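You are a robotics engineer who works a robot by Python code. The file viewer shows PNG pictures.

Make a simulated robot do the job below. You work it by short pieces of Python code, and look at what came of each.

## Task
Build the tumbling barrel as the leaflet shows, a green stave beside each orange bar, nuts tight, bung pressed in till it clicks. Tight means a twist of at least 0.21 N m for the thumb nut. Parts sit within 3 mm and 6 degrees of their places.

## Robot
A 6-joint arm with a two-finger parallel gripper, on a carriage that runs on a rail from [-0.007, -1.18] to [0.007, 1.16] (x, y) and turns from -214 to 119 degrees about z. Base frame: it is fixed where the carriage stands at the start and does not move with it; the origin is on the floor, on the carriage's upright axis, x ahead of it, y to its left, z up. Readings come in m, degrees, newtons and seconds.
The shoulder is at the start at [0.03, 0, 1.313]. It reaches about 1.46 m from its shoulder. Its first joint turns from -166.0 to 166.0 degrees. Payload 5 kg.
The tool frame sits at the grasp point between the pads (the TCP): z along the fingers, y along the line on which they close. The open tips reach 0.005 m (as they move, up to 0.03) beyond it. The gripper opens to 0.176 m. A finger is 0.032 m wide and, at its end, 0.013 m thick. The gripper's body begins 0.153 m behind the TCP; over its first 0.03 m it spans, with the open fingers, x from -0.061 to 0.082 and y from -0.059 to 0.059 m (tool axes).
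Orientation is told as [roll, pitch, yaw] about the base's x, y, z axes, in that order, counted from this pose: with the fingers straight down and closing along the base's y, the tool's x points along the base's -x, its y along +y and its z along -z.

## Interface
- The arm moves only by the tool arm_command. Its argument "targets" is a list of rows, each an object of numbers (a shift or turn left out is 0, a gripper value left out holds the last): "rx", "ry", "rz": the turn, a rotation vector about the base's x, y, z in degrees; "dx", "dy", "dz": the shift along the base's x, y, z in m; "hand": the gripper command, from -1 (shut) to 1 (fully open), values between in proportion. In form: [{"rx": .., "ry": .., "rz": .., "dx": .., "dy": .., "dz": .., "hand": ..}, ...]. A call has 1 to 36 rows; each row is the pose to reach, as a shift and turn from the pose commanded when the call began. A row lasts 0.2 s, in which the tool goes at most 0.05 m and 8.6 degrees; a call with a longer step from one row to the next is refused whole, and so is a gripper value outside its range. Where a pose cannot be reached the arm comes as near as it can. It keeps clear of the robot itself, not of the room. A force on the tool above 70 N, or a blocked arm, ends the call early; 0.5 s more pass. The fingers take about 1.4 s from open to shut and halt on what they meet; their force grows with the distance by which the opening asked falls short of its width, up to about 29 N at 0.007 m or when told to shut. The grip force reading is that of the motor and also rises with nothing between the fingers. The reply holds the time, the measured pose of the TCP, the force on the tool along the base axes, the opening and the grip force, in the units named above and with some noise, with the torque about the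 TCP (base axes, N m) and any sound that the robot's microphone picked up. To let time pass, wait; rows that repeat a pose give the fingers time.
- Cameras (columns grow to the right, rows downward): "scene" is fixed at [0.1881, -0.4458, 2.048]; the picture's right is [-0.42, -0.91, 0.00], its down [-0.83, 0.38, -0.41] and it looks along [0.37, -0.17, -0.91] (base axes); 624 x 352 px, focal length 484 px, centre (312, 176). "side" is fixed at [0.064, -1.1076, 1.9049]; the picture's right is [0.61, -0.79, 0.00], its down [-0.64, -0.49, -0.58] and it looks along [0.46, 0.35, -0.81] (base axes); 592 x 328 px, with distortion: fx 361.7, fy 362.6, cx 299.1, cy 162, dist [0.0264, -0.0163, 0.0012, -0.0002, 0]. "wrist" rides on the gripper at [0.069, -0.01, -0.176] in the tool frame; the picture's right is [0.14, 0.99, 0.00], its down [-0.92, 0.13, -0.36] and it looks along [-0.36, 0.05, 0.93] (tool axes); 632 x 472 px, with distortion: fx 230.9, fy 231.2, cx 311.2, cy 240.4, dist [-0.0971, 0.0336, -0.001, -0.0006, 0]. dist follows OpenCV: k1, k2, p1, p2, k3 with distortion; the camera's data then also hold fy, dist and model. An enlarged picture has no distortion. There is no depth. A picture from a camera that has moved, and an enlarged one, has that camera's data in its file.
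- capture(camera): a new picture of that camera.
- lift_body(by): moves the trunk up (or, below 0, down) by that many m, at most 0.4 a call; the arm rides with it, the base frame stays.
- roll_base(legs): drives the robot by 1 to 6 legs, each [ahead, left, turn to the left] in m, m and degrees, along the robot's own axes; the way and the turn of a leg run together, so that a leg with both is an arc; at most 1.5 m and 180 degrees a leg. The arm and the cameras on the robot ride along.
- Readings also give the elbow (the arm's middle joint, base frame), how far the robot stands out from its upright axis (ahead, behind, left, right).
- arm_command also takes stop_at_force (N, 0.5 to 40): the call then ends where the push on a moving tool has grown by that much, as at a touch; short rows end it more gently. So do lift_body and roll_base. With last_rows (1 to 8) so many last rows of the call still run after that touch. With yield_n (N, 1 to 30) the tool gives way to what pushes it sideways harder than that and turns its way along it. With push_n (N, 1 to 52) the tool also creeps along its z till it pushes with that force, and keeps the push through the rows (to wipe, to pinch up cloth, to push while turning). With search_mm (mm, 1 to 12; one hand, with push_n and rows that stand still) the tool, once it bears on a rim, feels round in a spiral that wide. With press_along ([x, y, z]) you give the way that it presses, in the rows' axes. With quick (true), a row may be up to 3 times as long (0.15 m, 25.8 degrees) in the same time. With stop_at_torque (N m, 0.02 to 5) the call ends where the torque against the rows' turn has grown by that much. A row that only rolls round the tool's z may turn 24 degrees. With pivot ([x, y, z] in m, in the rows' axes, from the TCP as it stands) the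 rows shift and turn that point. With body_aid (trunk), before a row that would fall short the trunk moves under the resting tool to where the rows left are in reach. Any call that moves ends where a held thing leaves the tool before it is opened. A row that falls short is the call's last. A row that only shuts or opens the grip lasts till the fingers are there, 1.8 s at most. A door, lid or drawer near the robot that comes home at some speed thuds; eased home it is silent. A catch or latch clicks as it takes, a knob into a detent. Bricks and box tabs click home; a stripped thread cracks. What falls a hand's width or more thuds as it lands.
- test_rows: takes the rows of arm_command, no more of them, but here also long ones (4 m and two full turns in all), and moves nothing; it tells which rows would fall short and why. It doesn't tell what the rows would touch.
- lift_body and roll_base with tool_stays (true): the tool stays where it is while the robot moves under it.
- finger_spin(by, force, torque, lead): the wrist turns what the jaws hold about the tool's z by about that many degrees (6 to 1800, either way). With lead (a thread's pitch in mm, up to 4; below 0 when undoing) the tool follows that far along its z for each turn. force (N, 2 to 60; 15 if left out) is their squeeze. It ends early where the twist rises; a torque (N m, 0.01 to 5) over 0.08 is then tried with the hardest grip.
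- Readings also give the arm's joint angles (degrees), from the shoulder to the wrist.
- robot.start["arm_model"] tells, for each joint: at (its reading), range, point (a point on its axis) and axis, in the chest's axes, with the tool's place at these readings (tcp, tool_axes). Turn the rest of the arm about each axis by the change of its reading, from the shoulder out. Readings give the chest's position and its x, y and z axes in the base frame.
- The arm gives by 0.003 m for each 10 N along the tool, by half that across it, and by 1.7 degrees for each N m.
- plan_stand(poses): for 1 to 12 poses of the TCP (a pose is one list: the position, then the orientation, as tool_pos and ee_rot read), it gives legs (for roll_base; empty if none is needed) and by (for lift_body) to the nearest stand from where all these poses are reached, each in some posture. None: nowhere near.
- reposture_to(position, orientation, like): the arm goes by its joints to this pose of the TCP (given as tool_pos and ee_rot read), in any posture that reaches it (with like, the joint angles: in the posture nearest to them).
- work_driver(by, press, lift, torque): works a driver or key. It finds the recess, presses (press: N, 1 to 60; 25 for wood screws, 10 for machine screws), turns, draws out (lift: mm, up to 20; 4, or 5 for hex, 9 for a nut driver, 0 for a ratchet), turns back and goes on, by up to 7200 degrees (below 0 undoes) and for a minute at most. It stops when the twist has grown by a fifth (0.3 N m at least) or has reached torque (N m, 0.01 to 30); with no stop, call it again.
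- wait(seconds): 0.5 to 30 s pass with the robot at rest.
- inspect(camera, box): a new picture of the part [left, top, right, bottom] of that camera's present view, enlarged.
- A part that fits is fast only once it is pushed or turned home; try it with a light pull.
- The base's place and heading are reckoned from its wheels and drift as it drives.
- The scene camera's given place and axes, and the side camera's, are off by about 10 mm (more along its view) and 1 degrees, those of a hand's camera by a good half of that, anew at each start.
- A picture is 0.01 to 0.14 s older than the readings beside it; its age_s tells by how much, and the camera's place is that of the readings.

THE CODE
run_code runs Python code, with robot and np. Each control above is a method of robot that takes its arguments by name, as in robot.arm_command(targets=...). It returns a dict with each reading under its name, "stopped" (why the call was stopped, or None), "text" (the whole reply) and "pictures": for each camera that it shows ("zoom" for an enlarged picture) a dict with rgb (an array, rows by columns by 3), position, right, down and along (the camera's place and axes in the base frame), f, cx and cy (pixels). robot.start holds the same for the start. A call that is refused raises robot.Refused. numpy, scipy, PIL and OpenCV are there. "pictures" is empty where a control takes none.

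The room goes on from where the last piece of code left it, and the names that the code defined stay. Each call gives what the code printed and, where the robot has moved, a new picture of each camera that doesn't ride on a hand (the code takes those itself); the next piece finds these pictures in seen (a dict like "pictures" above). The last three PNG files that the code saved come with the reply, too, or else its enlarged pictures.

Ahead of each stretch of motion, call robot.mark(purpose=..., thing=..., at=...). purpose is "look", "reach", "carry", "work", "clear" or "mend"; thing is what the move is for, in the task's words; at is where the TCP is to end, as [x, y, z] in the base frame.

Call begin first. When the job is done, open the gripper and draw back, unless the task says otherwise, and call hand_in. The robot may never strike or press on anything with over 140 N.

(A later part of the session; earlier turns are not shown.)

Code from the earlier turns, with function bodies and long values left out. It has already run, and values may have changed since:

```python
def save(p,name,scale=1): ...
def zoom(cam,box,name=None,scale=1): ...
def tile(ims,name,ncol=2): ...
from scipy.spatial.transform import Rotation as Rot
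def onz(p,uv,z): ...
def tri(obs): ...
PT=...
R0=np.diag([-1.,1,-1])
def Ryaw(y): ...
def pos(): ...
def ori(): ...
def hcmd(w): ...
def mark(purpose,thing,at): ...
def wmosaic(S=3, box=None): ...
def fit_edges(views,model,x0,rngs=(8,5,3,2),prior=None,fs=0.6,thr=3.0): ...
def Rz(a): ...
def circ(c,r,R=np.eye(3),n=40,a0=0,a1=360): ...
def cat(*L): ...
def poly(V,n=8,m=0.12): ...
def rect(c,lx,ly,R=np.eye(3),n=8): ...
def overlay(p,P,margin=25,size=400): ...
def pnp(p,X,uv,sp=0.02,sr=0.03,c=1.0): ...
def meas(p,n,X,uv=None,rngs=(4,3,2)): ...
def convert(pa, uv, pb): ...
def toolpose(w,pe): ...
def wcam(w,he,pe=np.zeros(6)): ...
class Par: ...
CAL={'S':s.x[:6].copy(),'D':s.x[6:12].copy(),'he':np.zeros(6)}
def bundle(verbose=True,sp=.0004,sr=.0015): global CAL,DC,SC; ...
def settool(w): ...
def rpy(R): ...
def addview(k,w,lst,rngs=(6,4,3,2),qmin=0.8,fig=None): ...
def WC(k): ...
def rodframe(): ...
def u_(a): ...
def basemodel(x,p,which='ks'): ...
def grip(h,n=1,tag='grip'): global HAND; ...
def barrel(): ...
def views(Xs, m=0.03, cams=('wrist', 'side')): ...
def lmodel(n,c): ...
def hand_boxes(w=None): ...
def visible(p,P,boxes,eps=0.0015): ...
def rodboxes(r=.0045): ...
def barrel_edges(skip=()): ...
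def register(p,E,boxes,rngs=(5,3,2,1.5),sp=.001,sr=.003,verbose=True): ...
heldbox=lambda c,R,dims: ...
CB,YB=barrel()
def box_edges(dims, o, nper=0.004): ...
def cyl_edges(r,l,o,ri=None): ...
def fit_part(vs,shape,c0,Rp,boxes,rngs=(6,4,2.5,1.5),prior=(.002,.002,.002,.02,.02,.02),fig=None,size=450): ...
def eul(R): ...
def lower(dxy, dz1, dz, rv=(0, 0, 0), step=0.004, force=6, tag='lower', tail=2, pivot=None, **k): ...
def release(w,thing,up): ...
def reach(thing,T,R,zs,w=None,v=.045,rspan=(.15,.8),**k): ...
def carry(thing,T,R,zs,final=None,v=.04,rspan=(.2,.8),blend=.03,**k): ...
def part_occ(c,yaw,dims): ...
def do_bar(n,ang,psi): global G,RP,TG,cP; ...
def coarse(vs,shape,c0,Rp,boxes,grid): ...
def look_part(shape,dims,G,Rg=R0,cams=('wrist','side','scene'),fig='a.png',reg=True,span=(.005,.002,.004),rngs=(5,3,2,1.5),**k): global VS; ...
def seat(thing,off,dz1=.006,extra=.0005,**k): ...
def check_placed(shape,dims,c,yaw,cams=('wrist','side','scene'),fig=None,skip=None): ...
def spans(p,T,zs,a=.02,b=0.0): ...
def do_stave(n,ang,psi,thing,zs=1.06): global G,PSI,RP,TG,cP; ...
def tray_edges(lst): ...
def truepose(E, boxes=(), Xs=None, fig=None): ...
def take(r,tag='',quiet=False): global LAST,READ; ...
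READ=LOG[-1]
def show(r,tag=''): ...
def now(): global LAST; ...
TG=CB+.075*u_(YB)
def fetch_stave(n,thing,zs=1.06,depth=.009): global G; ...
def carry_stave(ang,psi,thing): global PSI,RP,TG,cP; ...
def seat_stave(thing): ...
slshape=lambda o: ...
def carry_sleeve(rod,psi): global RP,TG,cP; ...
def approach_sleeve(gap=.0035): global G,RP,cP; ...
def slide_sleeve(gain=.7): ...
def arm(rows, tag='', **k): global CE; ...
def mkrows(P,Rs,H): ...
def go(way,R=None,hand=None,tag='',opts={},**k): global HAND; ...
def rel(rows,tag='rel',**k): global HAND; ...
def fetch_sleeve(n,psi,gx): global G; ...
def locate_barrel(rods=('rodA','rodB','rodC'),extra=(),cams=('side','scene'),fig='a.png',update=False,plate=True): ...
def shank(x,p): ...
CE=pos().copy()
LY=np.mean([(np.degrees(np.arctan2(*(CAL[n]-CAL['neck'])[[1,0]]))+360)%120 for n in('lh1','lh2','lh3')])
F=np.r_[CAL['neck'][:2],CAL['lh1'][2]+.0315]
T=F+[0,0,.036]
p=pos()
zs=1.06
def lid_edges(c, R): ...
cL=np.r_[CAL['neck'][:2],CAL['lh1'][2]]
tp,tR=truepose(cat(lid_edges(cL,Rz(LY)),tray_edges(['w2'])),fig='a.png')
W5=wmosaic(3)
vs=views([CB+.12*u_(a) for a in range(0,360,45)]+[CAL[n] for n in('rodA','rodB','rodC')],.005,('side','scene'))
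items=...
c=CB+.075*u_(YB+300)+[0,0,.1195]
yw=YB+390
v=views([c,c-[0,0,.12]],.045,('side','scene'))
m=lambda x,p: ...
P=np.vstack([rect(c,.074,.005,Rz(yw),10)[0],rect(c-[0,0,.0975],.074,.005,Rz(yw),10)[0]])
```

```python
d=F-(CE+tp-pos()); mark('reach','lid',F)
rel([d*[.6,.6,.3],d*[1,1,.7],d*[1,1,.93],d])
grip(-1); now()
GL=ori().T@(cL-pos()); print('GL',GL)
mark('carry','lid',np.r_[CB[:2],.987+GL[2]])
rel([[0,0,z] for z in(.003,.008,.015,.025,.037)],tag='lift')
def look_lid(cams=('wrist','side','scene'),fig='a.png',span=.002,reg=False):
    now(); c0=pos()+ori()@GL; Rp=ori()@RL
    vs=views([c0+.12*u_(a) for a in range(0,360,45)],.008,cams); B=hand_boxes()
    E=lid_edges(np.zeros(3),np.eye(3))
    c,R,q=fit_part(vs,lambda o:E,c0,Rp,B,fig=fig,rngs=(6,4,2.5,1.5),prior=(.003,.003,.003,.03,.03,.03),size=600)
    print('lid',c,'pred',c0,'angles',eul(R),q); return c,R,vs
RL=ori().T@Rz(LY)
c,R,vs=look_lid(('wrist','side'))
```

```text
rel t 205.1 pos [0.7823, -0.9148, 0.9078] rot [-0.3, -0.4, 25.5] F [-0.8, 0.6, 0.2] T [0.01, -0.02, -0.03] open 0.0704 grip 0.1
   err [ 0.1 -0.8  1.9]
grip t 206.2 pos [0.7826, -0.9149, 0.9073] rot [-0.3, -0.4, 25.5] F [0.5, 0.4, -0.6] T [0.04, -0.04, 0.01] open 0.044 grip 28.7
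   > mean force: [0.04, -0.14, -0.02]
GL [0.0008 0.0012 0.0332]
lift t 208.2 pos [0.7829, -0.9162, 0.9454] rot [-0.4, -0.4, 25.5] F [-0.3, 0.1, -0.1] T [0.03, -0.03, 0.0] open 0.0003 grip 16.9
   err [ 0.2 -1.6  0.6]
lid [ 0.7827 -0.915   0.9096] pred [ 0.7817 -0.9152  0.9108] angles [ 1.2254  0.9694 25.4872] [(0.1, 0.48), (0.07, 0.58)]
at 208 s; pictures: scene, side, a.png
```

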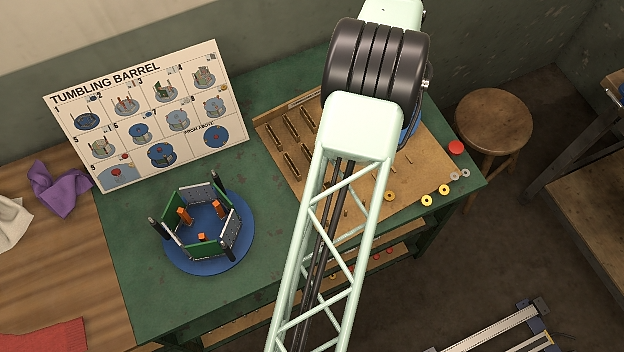

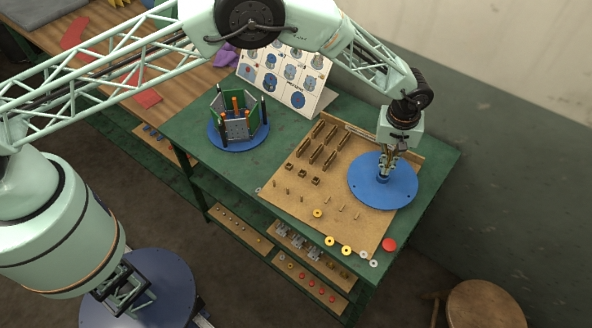

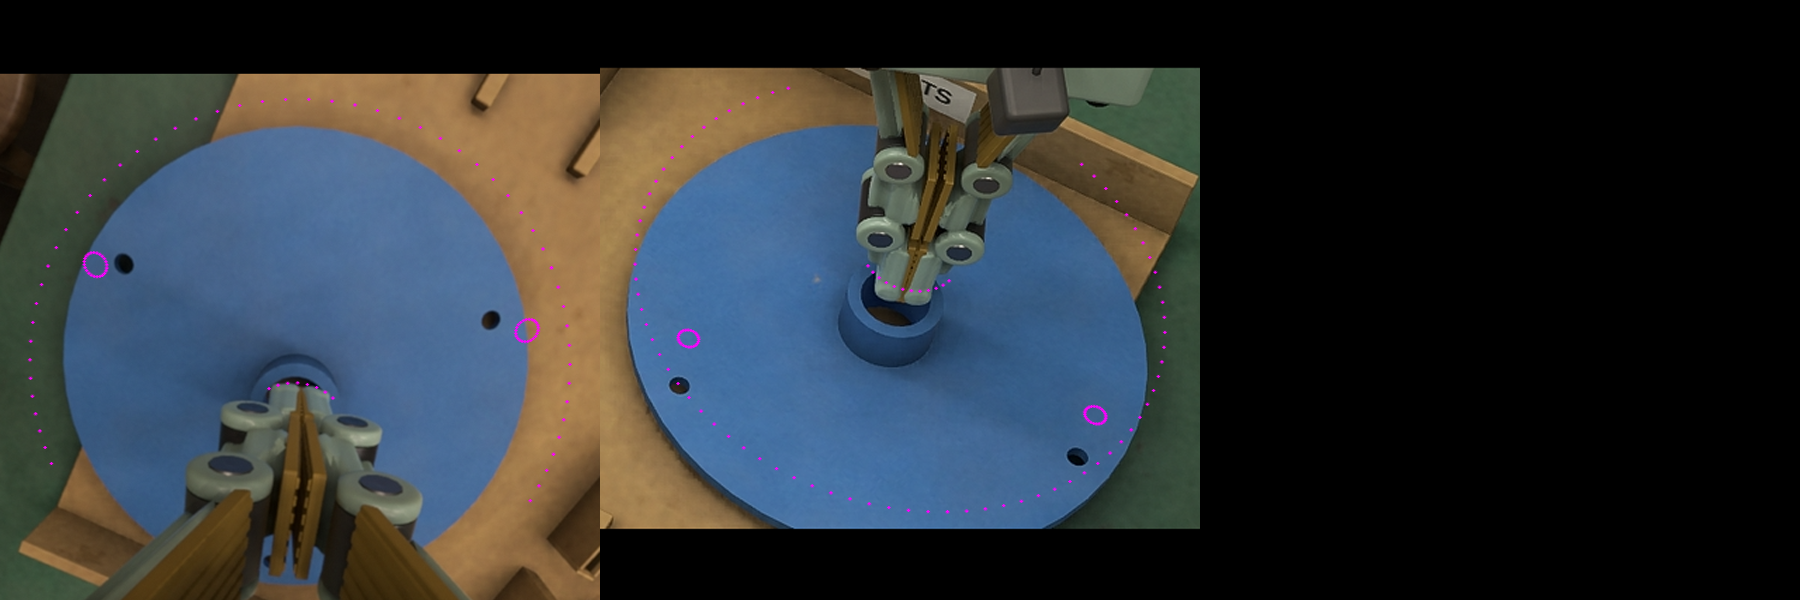

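```python
print(READ['text'])
vs=views([cL+.12*u_(a) for a in range(0,360,45)],.008,('wrist','side')); E=lid_edges(np.zeros(3),np.eye(3))
c,R,q=fit_part(vs,lambda o:E,cL,Rz(LY),hand_boxes(),fig='a.png',rngs=(8,6,4,2.5,1.5),prior=(.003,.003,.003,.03,.03,.03),size=600)
print(c-cL,eul(R)-[0,0,LY],q)
v=views([cL,cL+[0,0,.06]],.03,('side',))[0]; save(v,'b.png',2)
# thickness of the plate, from the first side picture
m=lambda x,p: circ(np.r_[cL[:2],x[0]],.1198,n=40,a0=170,a1=220)
for z in(.869,.868,.867,.866): print(fit_edges([DC],m,[z],rngs=(1.5,1.2)))
```

```text
t: 208.2
tool_pos: [0.7829, -0.9162, 0.9454]
ee_rot: [-0.4, -0.4, 25.5]
force: [-0.3, 0.1, -0.1]
wrist_torque: [0.03, -0.03, 0.0]
opening: 0.0003
finger_force: 16.9
joint angles: [40.3, 64.4, 0.0, 66.9, 0.3, 48.2, -66.2]
elbow: [0.4925, -0.6691, 1.5515]
joints allow a turn about the tool's z of: [230.0, -100.0]
trunk travel left (down, up): [-0.28, 0.07]
robot x, y, heading: [-0.0018, -0.2768, 0.0]
stands out: [0.855, 0.247, 1.664, 1.137]
chest position: [-0.0018, -0.2739, 1.313]
chest axes: [[1.0, -0.0022, 0.0], [0.0022, 1.0, 0.0], [0.0, 0.0, 1.0]]
[ 0.0011 -0.0015 -0.0007] [0.1623 0.0562 0.0947] [(0.93, 0.28), (0.99, 0.18)]
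(array([0.8683]), [(1.0, 0.13)])
(array([0.8683]), [(1.0, 0.14)])
(array([0.8683]), [(1.0, 0.13)])
(array([0.8648]), [(0.53, 0.56)])
at 208 s; pictures: a.png, b.png
```

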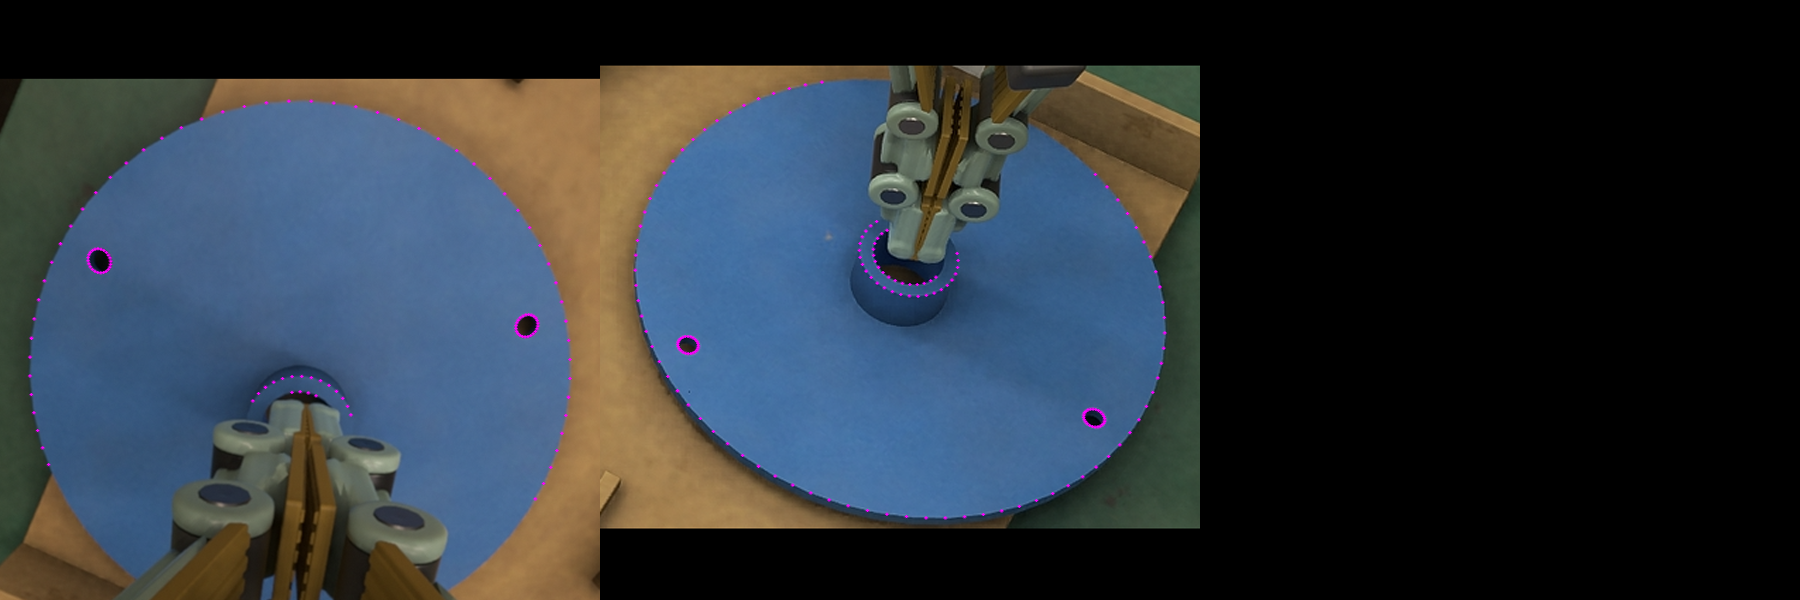

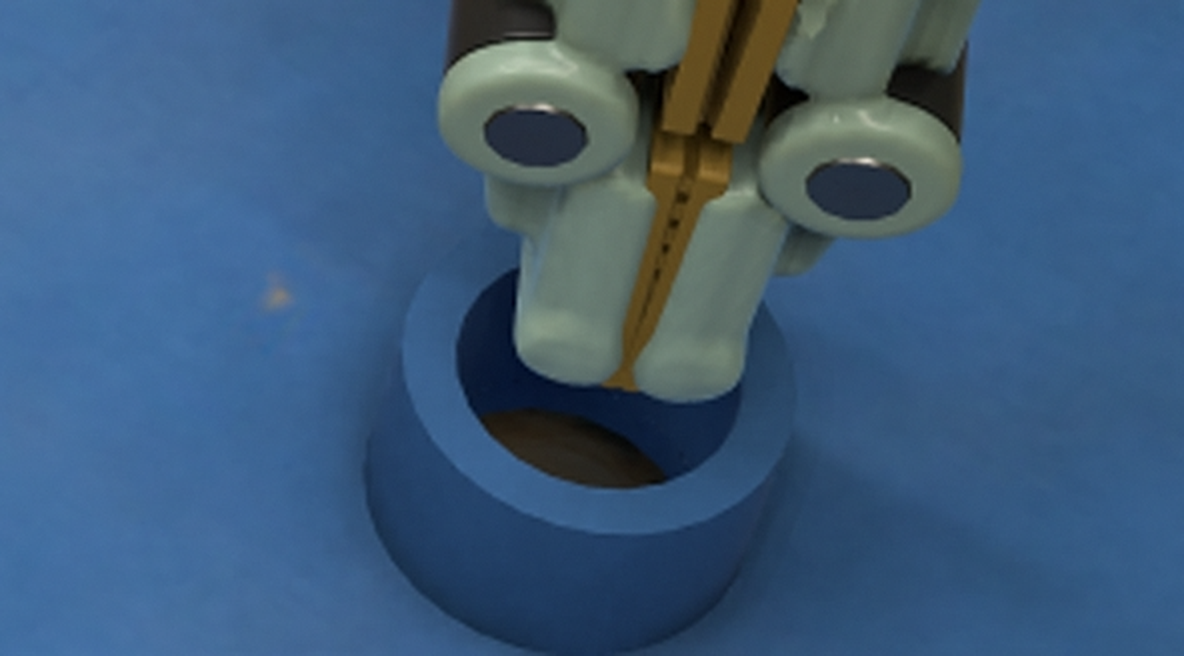

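```python
cL=np.r_[c[:2],cL[2]]; LY=eul(R)[2]
F=np.r_[cL[:2],cL[2]+.0285]; mark('mend','lid',F)
grip(hcmd(.06),tag='open'); now()
d=F-CE; rv=np.degrees(Rot.from_matrix(Ryaw(LY)@ori().T).as_rotvec())*[.7,.7,0]
rel([np.r_[d*[.6,.6,.25],rv*.6],np.r_[d*[1,1,.6],rv],np.r_[d*[1,1,.85],rv],np.r_[d*[1,1,.95],rv],np.r_[d,rv]])
grip(-1); now(); GL=ori().T@(cL-pos()); RL=ori().T@Rz(LY); print('GL',GL)
v=views([cL,cL+[0,0,.05]],.025,('side','wrist')); ims=[x['rgb'] for x in v]
mark('carry','lid',np.r_[CB[:2],.987+GL[2]])
rel([[0,0,.002],[0,0,.004],[0,0,.004],[0,0,.004]],tag='lift')
v=views([cL,cL+[0,0,.05]],.025,('side','wrist')); ims+=[x['rgb'] for x in v]; tile(ims,'a.png',2)
```

```text
open t 209.2 pos [0.783, -0.9162, 0.9452] rot [-0.5, -0.5, 25.5] F [0.0, -0.5, 0.0] T [0.01, -0.02, 0.0] open 0.0601 grip 0.1
   > mean force: [0.23, -0.29, -0.05]
rel t 210.5 pos [0.7833, -0.9157, 0.9035] rot [0.0, -0.1, 25.5] F [0.7, -0.4, 2.1] T [0.04, 0.0, -0.03] open 0.0596 grip 0.2
   err [-0.  -0.1  0.7]
grip t 211.8 pos [0.7836, -0.9153, 0.9037] rot [-0.1, -0.3, 25.5] F [-1.1, -0.2, 3.4] T [-0.02, 0.03, -0.03] open 0.044 grip 28.9
   > mean force: [0.3, -0.39, 2.71]
GL [0.0008 0.0001 0.0297]
lift t 212.7 pos [0.7834, -0.9147, 0.9034] rot [-0.1, -0.3, 25.5] F [-0.4, -0.4, -7.8] T [0.0, 0.03, 0.01] open 0.044 grip 28.3
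   > mean force: [-0.03, -0.42, -7.0]
   err [ 0.5  0.9 -3.3]
at 213 s; pictures: scene, side, a.png
```

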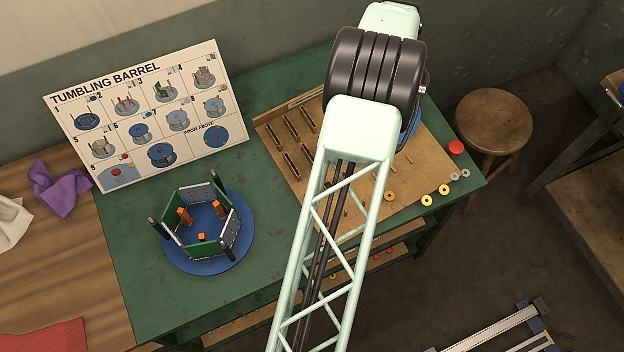

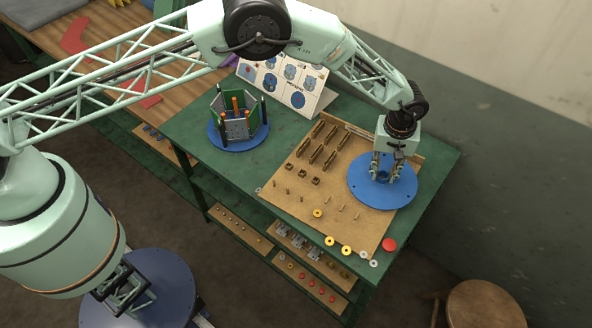

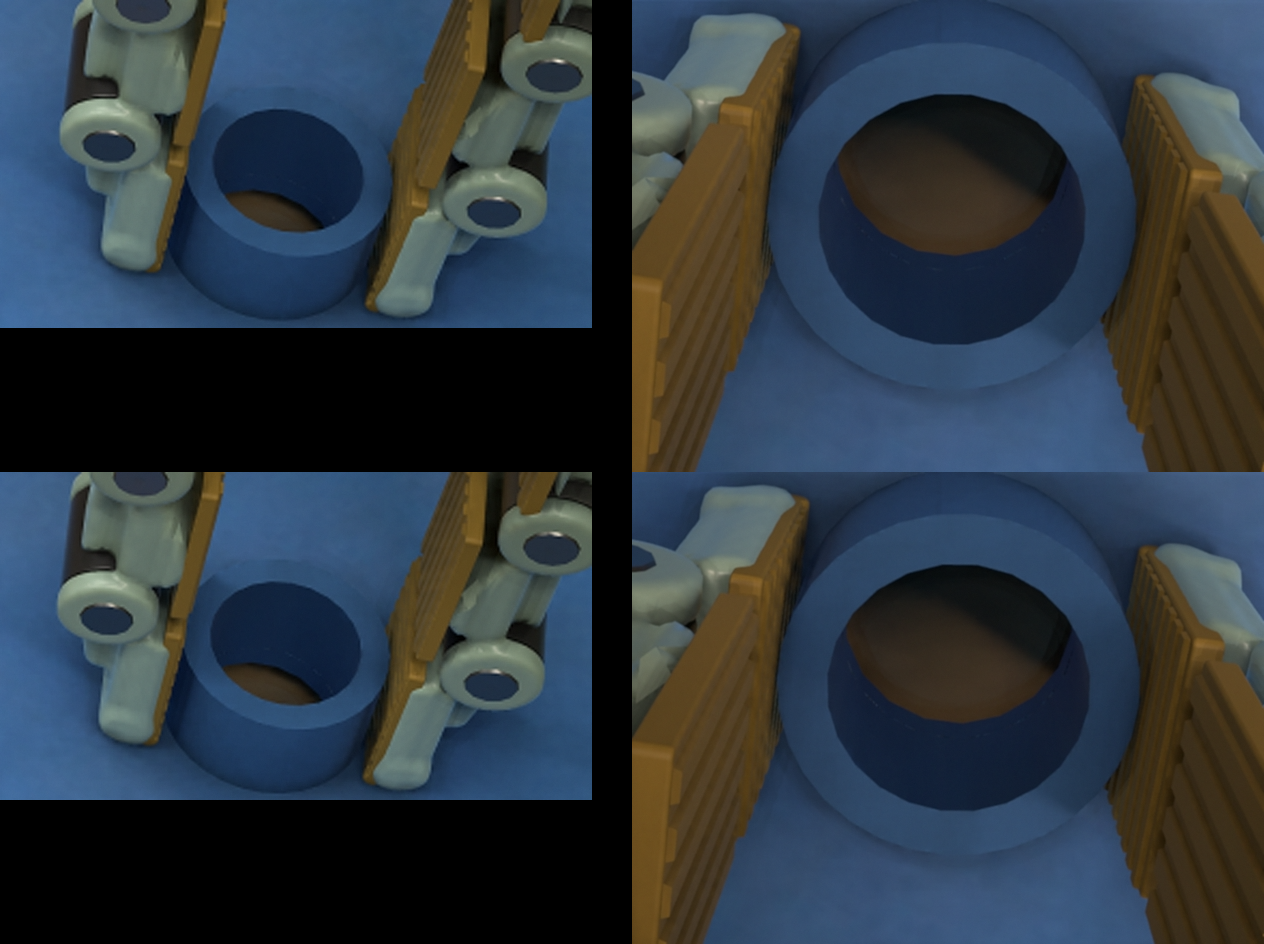

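```python
rel([[0,0,.002],[0,0,.004],[0,0,.004],[0,0,.004]],tag='lift')
v=views([cL,cL+[0,0,.05]],.025,('side','wrist')); tile([x['rgb'] for x in v],'b.png',2)
c,R,vs=look_lid(('wrist','side'))
```

```text
lift t 213.6 pos [0.7836, -0.9156, 0.9078] rot [-0.1, -0.3, 25.5] F [0.2, 0.3, -7.7] T [0.02, 0.01, 0.0] open 0.044 grip 28.1
   > mean force: [0.26, 0.08, -7.79]
   err [ 0.3  1.  -1.6]
lid [ 0.7827 -0.9145  0.8779] pred [ 0.7827 -0.9147  0.8783] angles [ 0.9474 -0.8179 26.1128] [(0.5, 0.61), (0.82, 0.28)]
at 214 s; pictures: scene, side, b.png, a.png
```

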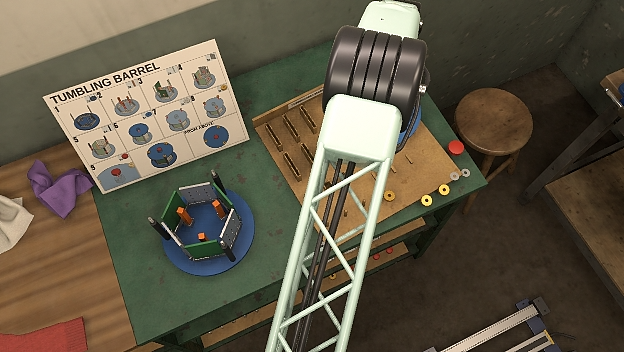

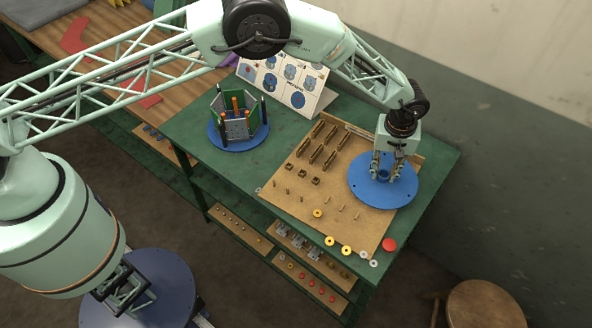

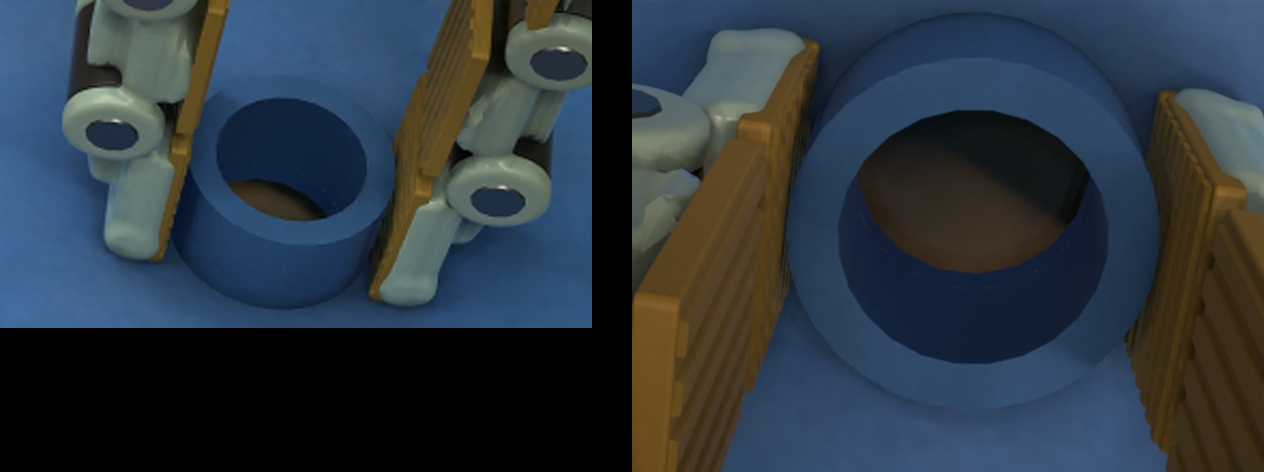

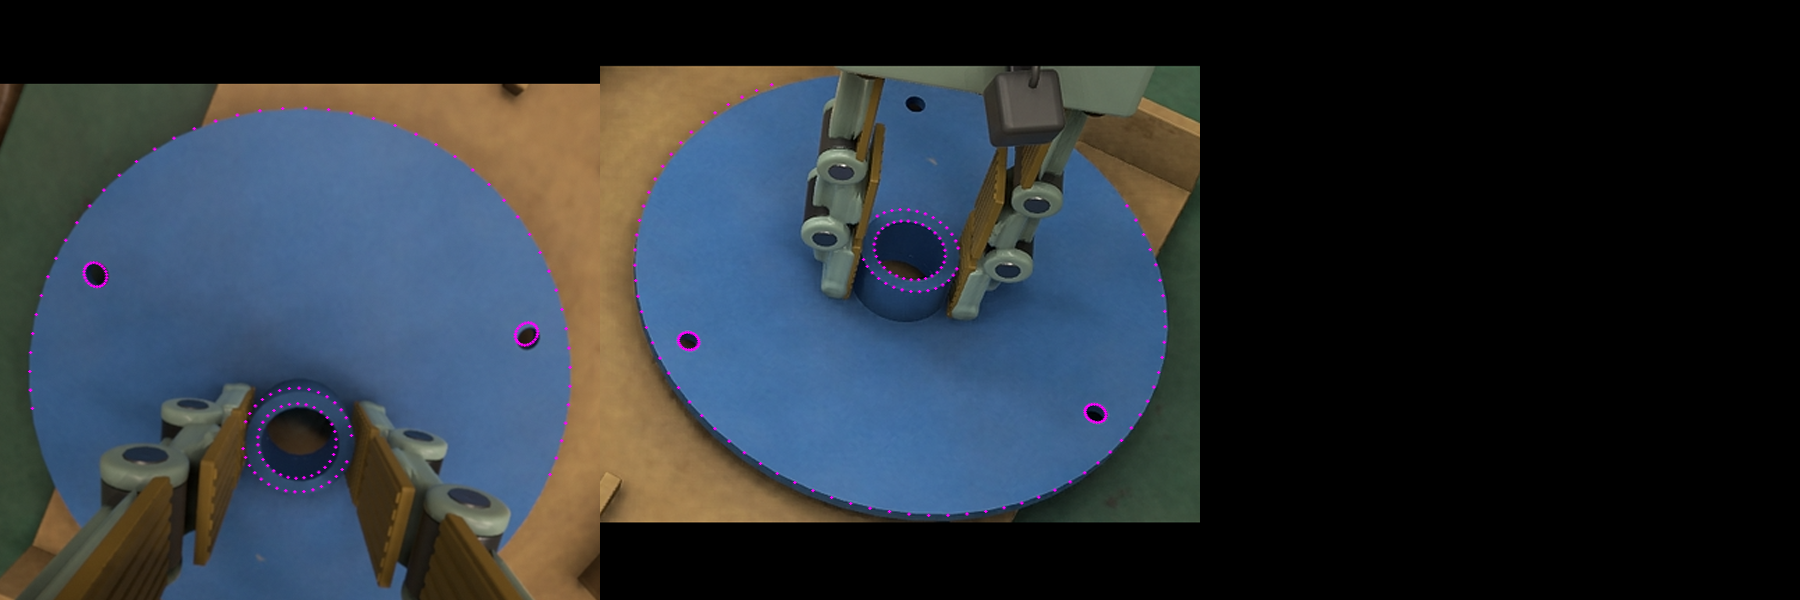

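```python
A=onz(SC,(747,405),.859); B=onz(SC,(1495,42),.859); print('wall',A,B,np.cross(B-A,cL*[1,1,0]-A*[1,1,0])[2]/np.linalg.norm(B-A))
def neckshot():
    z=zoom('wrist',[250,165,390,270]); w=wcam(settool(z),CAL['he']); tp,tR=z['tp'],z['tR']
    E=cat(circ([0,0,.025],.022,n=36),circ([0,0,.025],.0158,n=30))
    c,R,q=fit_part([w],lambda o:E,tp+tR@GL,tR@RL,[],rngs=(10,6,3,2),prior=(.003,.003,.003,.001,.001,.001)); print('neck in tool',tR.T@(c-tp),q); return z['rgb']
ims=[neckshot()]
rel([[0,0,z] for z in np.arange(1,9)*.004],stop_at_force=8,tag='lift'); ims.append(neckshot())
tile(ims,'b.png',2)
```

```text
wall [ 0.8921 -0.5787  0.859 ] [ 0.9224 -0.9964  0.859 ] -0.13318679826695215
neck in tool [0.0002 0.0002 0.0301] [(0.97, 0.21)]
lift t 215.7 pos [0.7838, -0.9162, 0.9411] rot [-0.1, -0.3, 25.5] F [1.4, 0.6, -9.0] T [0.02, -0.03, 0.0] open 0.044 grip 28.3
   err [ 0.5 -0.8  0.2]
neck in tool [0.0002 0.0002 0.0301] [(0.98, 0.24)]
at 216 s; pictures: scene, side, b.png
```

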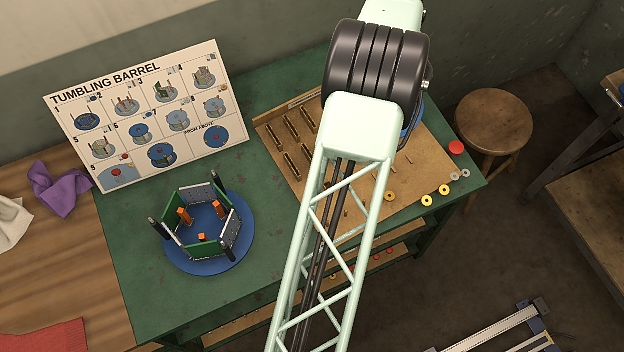

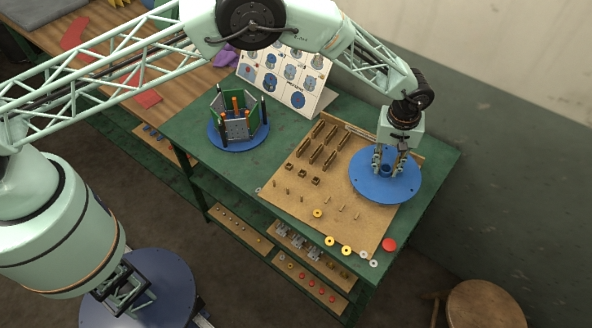

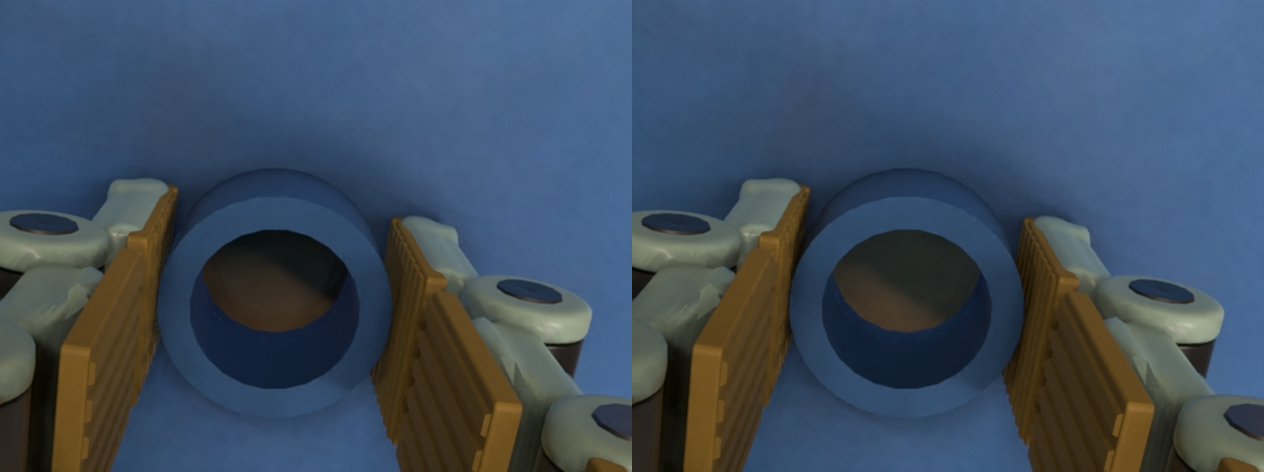

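```python
GL=np.array([.0002,.0002,.0301]); RL=ori().T@Rz(LY)
RL=R0.copy()   # holes at the tool's yaw
Rt=Ryaw(YB+30); TL=np.r_[CB[:2],CAL['rodA'][2]+.006+.0055]; T=TL-Rt@GL
mark('carry','lid',np.r_[CB[:2],.9865+GL[2]]); p=pos()
go([[p[0]-.004,p[1]+.015,1.0],[.725,-.66,1.08],[T[0],T[1],1.08],T],Rt,rspan=(.1,.85),v=.024,blend=.03)
neckshot()
c,R,vs=look_lid(); print('off',c-TL,'yaw off',eul(R)[2]-(YB+30))
```

```text
go(30) t 222.1 pos [0.6634, -0.3543, 1.0508] rot [0.4, -0.5, 76.6] F [0.7, 0.6, -6.4] T [-0.04, -0.01, 0.03] open 0.044 grip 28.8
   err [-1.1  0.3  2.2]
neck in tool [0.0003 0.0001 0.0301] [(1.0, 0.2)]
lid [ 0.6638 -0.3545  1.02  ] pred [ 0.6626 -0.3542  1.021 ] angles [ 0.5895 -0.0961 76.5812] [(0.28, 1.05), (0.98, 0.1), (0.99, 0.14)]
off [-0.0001  0.0001  0.0012] yaw off 0.2840336992516228
at 222 s; pictures: scene, side, a.png
```

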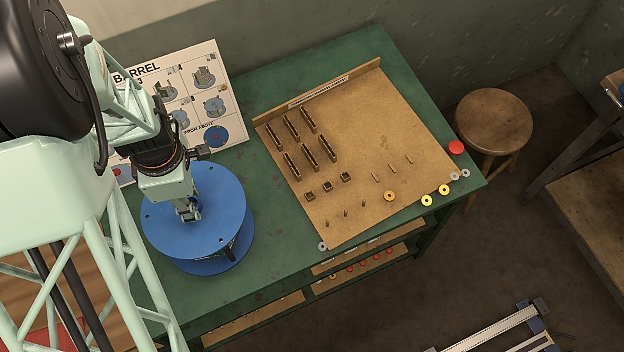

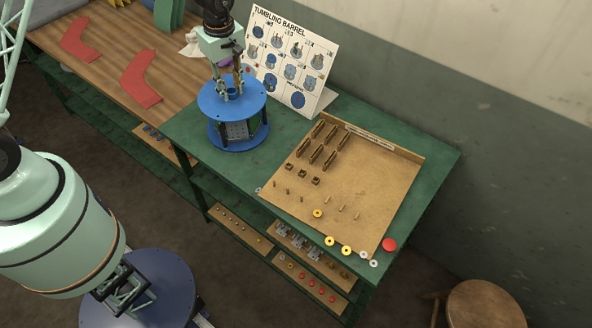

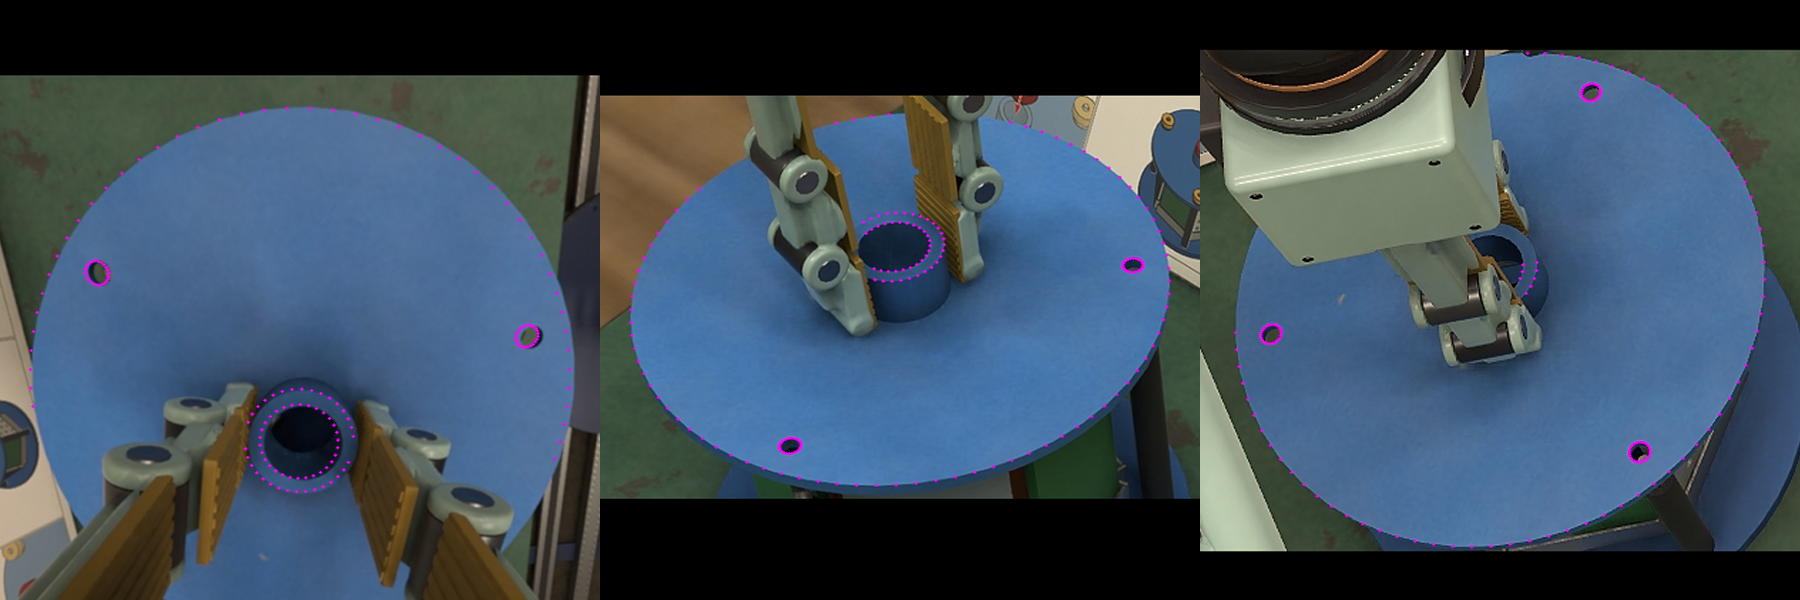

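```python
rv=np.degrees(Rot.from_matrix(Rz(YB+30)@R.T).as_rotvec())*[.8,.8,1]; print(rv)
tot=c[2]-.9865; z0=pos()[2]
zs=[.002,.004,.006,.008,.010,.013,.016,.019,.022,.024,.026,.028,.030,.032,tot+.001]
r=rel([np.r_[0,0,-z,rv*min(1,z/.004)] for z in zs],stop_at_force=6,pivot=[float(x) for x in c-pos()],tag='lower'); print('went',z0-pos()[2],'of',tot)
c,R,vs=look_lid(('side','scene')); print('off',c-np.r_[CB[:2],.9865],'yaw off',eul(R)[2]-(YB+30))
```

```text
[-0.1853 -0.4404 -0.2845]
lower t 225.8 pos [0.6636, -0.3547, 1.0185] rot [-0.2, -0.3, 76.5] F [0.2, 0.4, -5.5] T [0.04, 0.09, 0.01] open 0.044 grip 28.6
   > stopped in row 15: the force on the tool changed by as much as was asked; the commanded pose now lies on the row's line, as far along as the tool got
went 0.03267525230132051 of 0.03350797356349455
lid [ 0.6644 -0.3548  0.9872] pred [ 0.6631 -0.3549  0.9883] angles [ 0.1067  0.0553 76.5413] [(0.89, 0.13), (0.84, 0.24)]
off [ 0.0005 -0.0003  0.0007] yaw off 0.24418452109303246
at 226 s; pictures: scene, side, a.png
```

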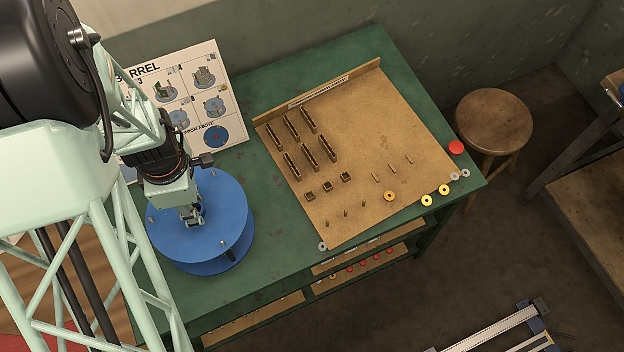

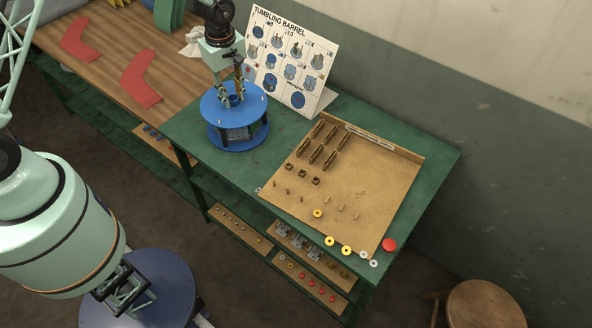

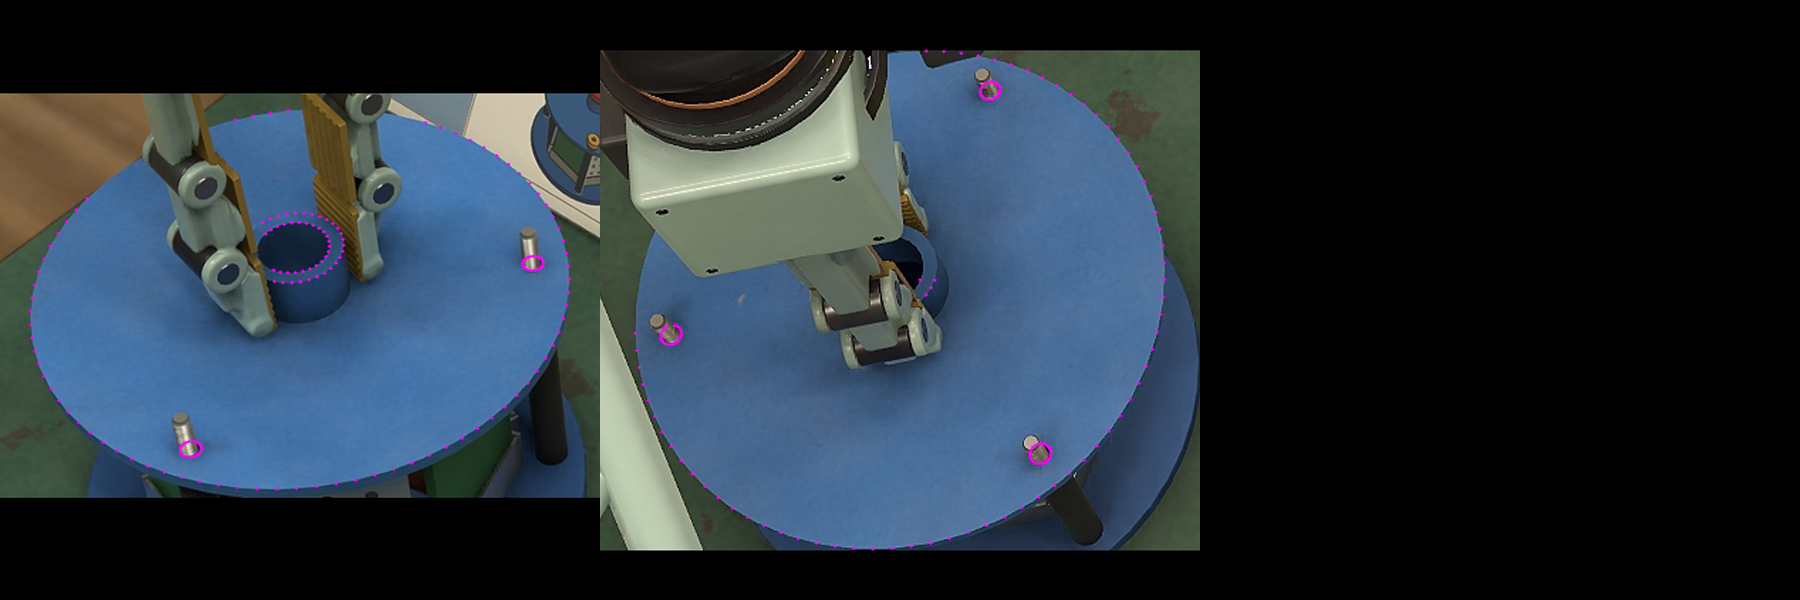

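```python
ZL=.9872
V4=[SC,DC,WC('W2'),WC('W1')]
def disc_model(x,p,r,ri,th=None,ngon=None):
    R=Rot.from_rotvec([x[3],x[4],0]).as_matrix(); L=[]
    if ngon: L.append(poly(x[:3]+np.array([r*u_(x[5]+30*k) for k in range(12)])@R.T,4,.2))
    else: L.append(circ(x[:3],r,R,48))
    if ri: L.append(circ(x[:3],ri,R,24))
    return cat(*L)
ims=[]; PO={}
X=tri([(SC,PT['w1'][0]),(DC,PT['w1'][1])])[0]
for n,c0,t0 in(('w1',X,(-.4,0)),('w2',CAL['w2'],(0,0)),('w3',CAL['w3'],(0,0))):
    m=lambda x,p: disc_model(x,p,x[5],x[6])
    x,q=fit_edges(V4[:3],m,np.r_[c0,t0,.012,.0043],rngs=(5,3,2,1.5)); print(n,x[:3],np.degrees(x[3:5]),x[5:],q); PO[n]=x
    ims+=[overlay(p,m(x,p)[0],margin=20,size=300) for p in V4[:3]]
X=tri([(SC,PT['bung'][0]),(DC,PT['bung'][1])])[0]
m=lambda x,p: disc_model(x,p,x[5],None)
x,q=fit_edges(V4[:3],m,np.r_[X,0,0,.021],rngs=(5,3,2,1.5)); print('bung',x[:3],np.degrees(x[3:5]),x[5:],q); PO['bung']=x
ims+=[overlay(p,m(x,p)[0],margin=30,size=300) for p in V4[:3]]
tile(ims,'a.png',6); ims=[]
for n in('nut1','nut2','nut3'):
    X=tri([(SC,PT[n][0]),(DC,PT[n][1])])[0]; best=None
    m=lambda x,p: disc_model(x,p,x[6],.0042,ngon=True)
    for t in((0,0),(0,-.25),(0,-.45)):
        for a in(0,10,20):
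            x,q=fit_edges(V4[:3],m,np.r_[X,t,a,.015],rngs=(4,2.5,1.5)); sc=sum(k[0] for k in q)
            if best is None or sc>best[0]: best=(sc,x,q)
    _,x,q=best; print(n,x[:3],np.degrees(x[3:5]),x[5:],q); PO[n]=x
    ims+=[overlay(p,m(x,p)[0],margin=30,size=400) for p in V4[:3]]
tile(ims,'b.png',3)
```

```text
w1 [ 0.4967 -0.6016  0.8571] [-30.1742  -2.4419] [0.012  0.0041] [(1.0, 0.17), (0.96, 0.09), (0.9, 0.24)]
w2 [ 0.5175 -1.0051  0.8622] [-0.3289 -0.2108] [0.012  0.0042] [(1.0, 0.12), (1.0, 0.13), (1.0, 0.14)]
w3 [ 0.5162 -1.042   0.8523] [-0.275  -0.0171] [0.012  0.0042] [(0.94, 0.14), (1.0, 0.06), (0.86, 0.19)]
bung [ 0.587  -1.0515  0.8724] [-0.1114 -0.0234] [0.021] [(1.0, 0.17), (1.0, 0.08), (1.0, 0.15)]
nut1 [ 0.5405 -0.8171  0.8745] [-0.5987 -0.2355] [4.6941 0.0146] [(1.0, 0.14), (1.0, 0.17), (1.0, 0.17)]
nut2 [ 0.4885 -0.9006  0.8665] [ -0.0783 -14.2405] [-8.3833  0.0147] [(0.94, 0.56), (1.0, 0.21), (0.99, 0.31)]
nut3 [ 0.4945 -0.9575  0.8666] [ -1.0308 -17.1898] [6.9575 0.0147] [(0.96, 0.43), (1.0, 0.24), (0.94, 0.34)]
at 226 s; pictures: a.png, b.png
```

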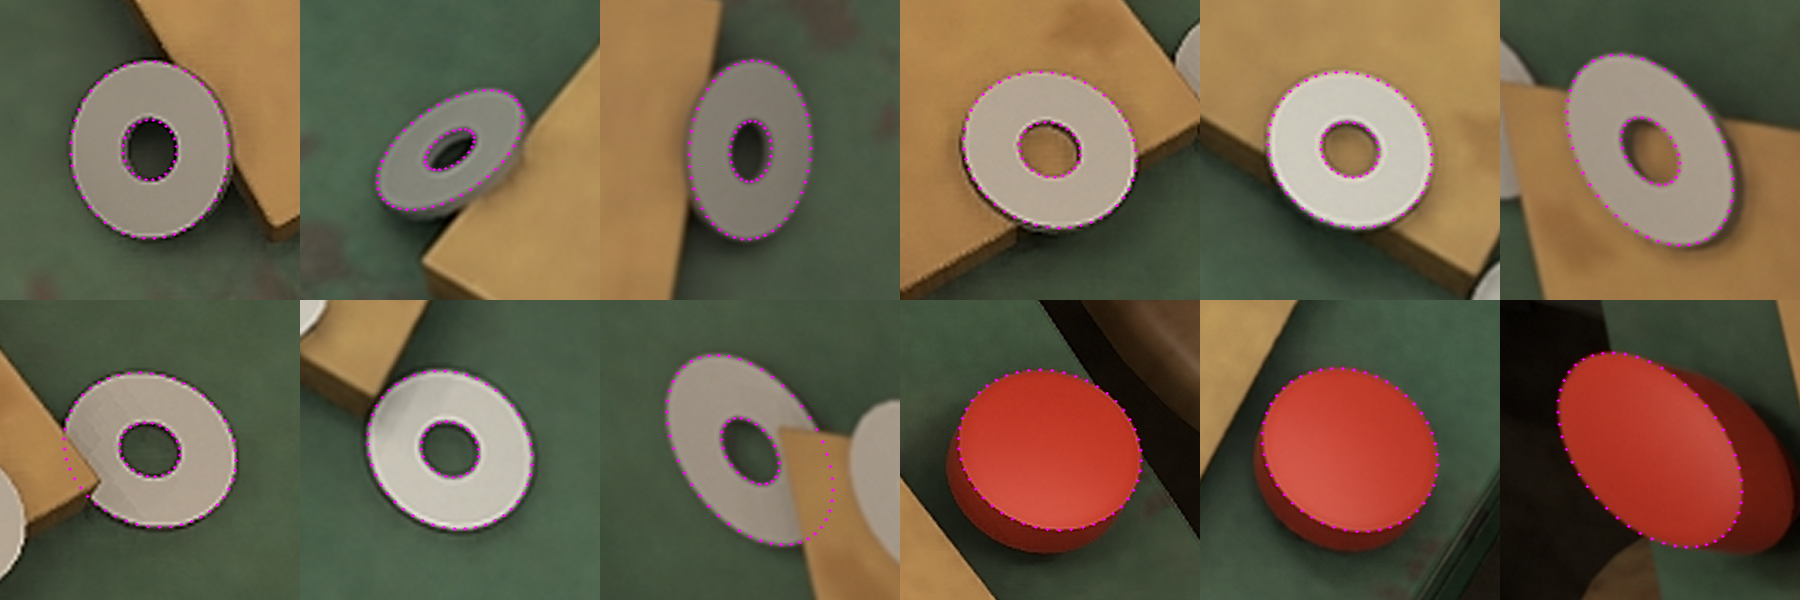

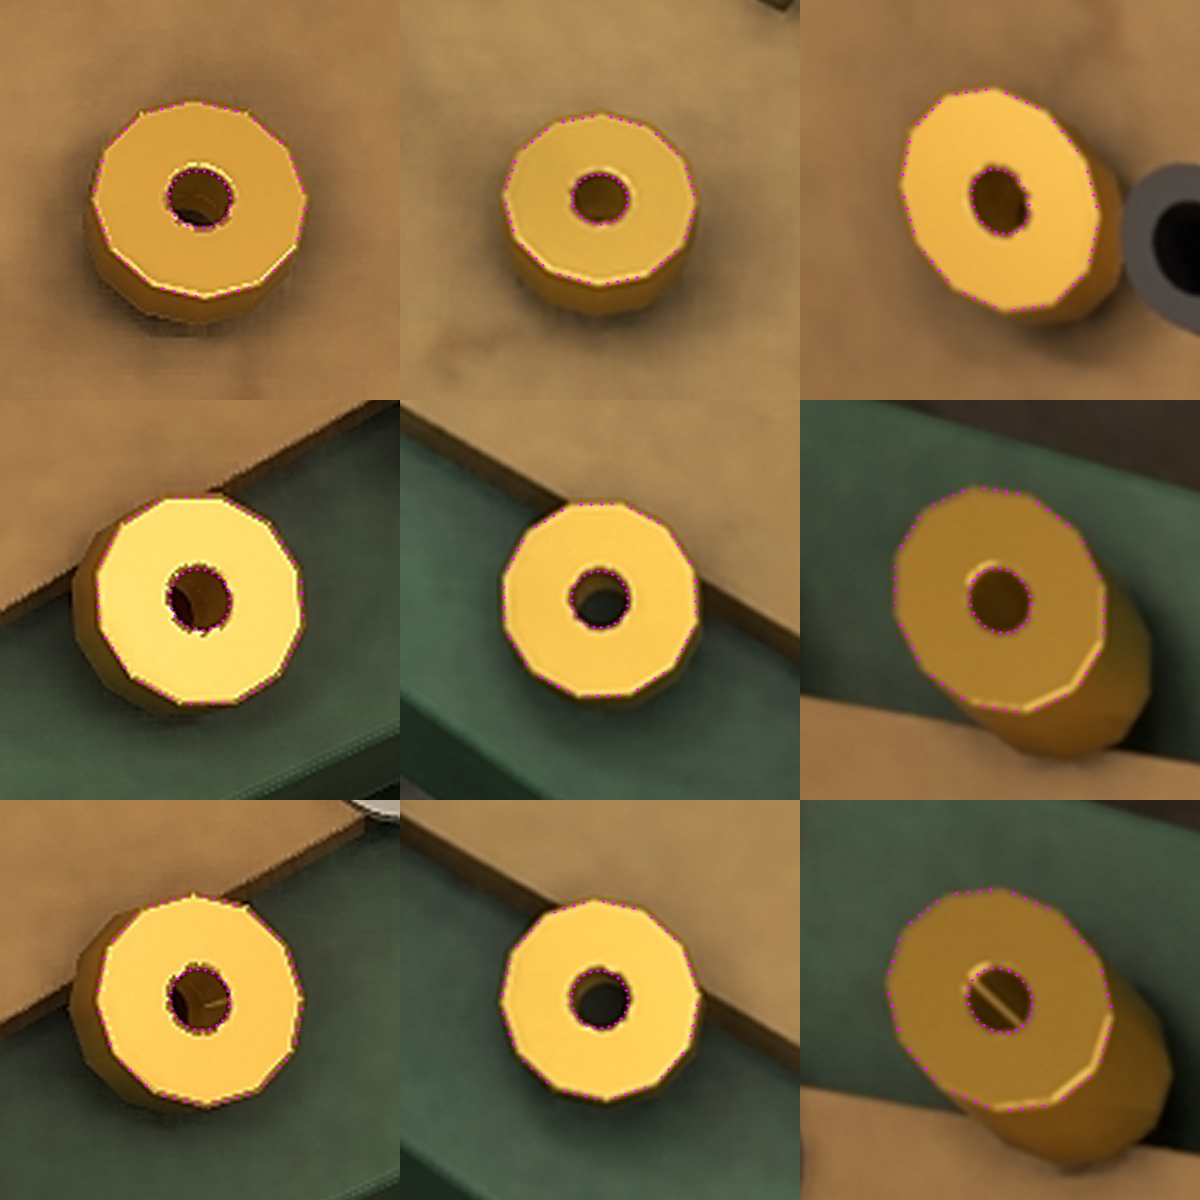

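```python
release(.058,'lid',.05); CE=pos().copy()
TIP=.0298; ZT=.8598; ZB=.8498; PSW=94.8
def tray_corners():
    out=[]
    for n in('tc1','tc2'): out.append(onz(SC,PT[n][0],ZT))
    return out
print(tray_corners())
def wash_shape(o): return cat(circ([0,0,0],.012,n=40),circ([0,0,0],.0042,n=20))
def find_disc(c,R,shape,cams=('wrist',),fig='a.png',span=.003,prior=(.004,.004,.0001,.001,.001,.0001)):
    # where the wrist camera sees it, for the pose that the hand is thought to have
    now(); vs=views([c],.02,cams); B=hand_boxes()
    ax=np.arange(-span,span+1e-6,.0005); grid=np.array([[a,b,0] for a in ax for b in ax])@R.T
    c1=coarse(vs,shape,c,R,B,grid)
    cc_,RR,q=fit_part(vs,shape,c1,R,B,fig=fig,rngs=(5,3,2),prior=prior,size=400)
    z=settool(dict(vs[0],**{k:robot.capture(camera='wrist')['pictures']['wrist'][k] for k in('position','right','down','along')}))
    inhand=z['tR'].T@(cc_-z['tp']); print('seen at',cc_,'map',c,'in tool',inhand,q)
    return inhand,RR
cW=PO['w2'][:3]; F=np.r_[cW[:2],ZT+TIP]; T=F+[0,0,.014]
mark('reach','washer',F); p=pos()
go([[p[0],p[1],1.065],[.60,-.6,1.065],[T[0],T[1],.97],T],Ryaw(PSW),hcmd(.035),rspan=(.1,.8),hspan=(.25,.7),v=.048,blend=.035)
ih,_=find_disc(cW,np.eye(3),wash_shape)
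v=views([cW,pos()],.02,('side','scene')); tile([x['rgb'] for x in v],'b.png',2)
```

```text
open t 226.6 pos [0.6617, -0.3545, 1.0179] rot [-0.2, -0.3, 76.5] F [-0.3, -0.7, 0.4] T [0.01, -0.04, 0.0] open 0.0583 grip 0.1
   > mean force: [0.17, -0.37, -1.73]
[array([ 0.4802, -0.6132,  0.8598]), array([ 0.5135, -1.0287,  0.8598])]
go(19) t 230.8 pos [0.5195, -1.0038, 0.9068] rot [0.0, -0.5, 94.5] F [0.9, 0.1, -0.1] T [0.04, -0.01, 0.02] open 0.0351 grip 0.0
   err [2.4 0.7 2.6]
seen at [ 0.5188 -1.0063  0.8621] map [ 0.5175 -1.0051  0.8622] in tool [0.0014 0.0016 0.0436] [(0.67, 0.53)]
at 231 s; pictures: scene, side, a.png, b.png
```

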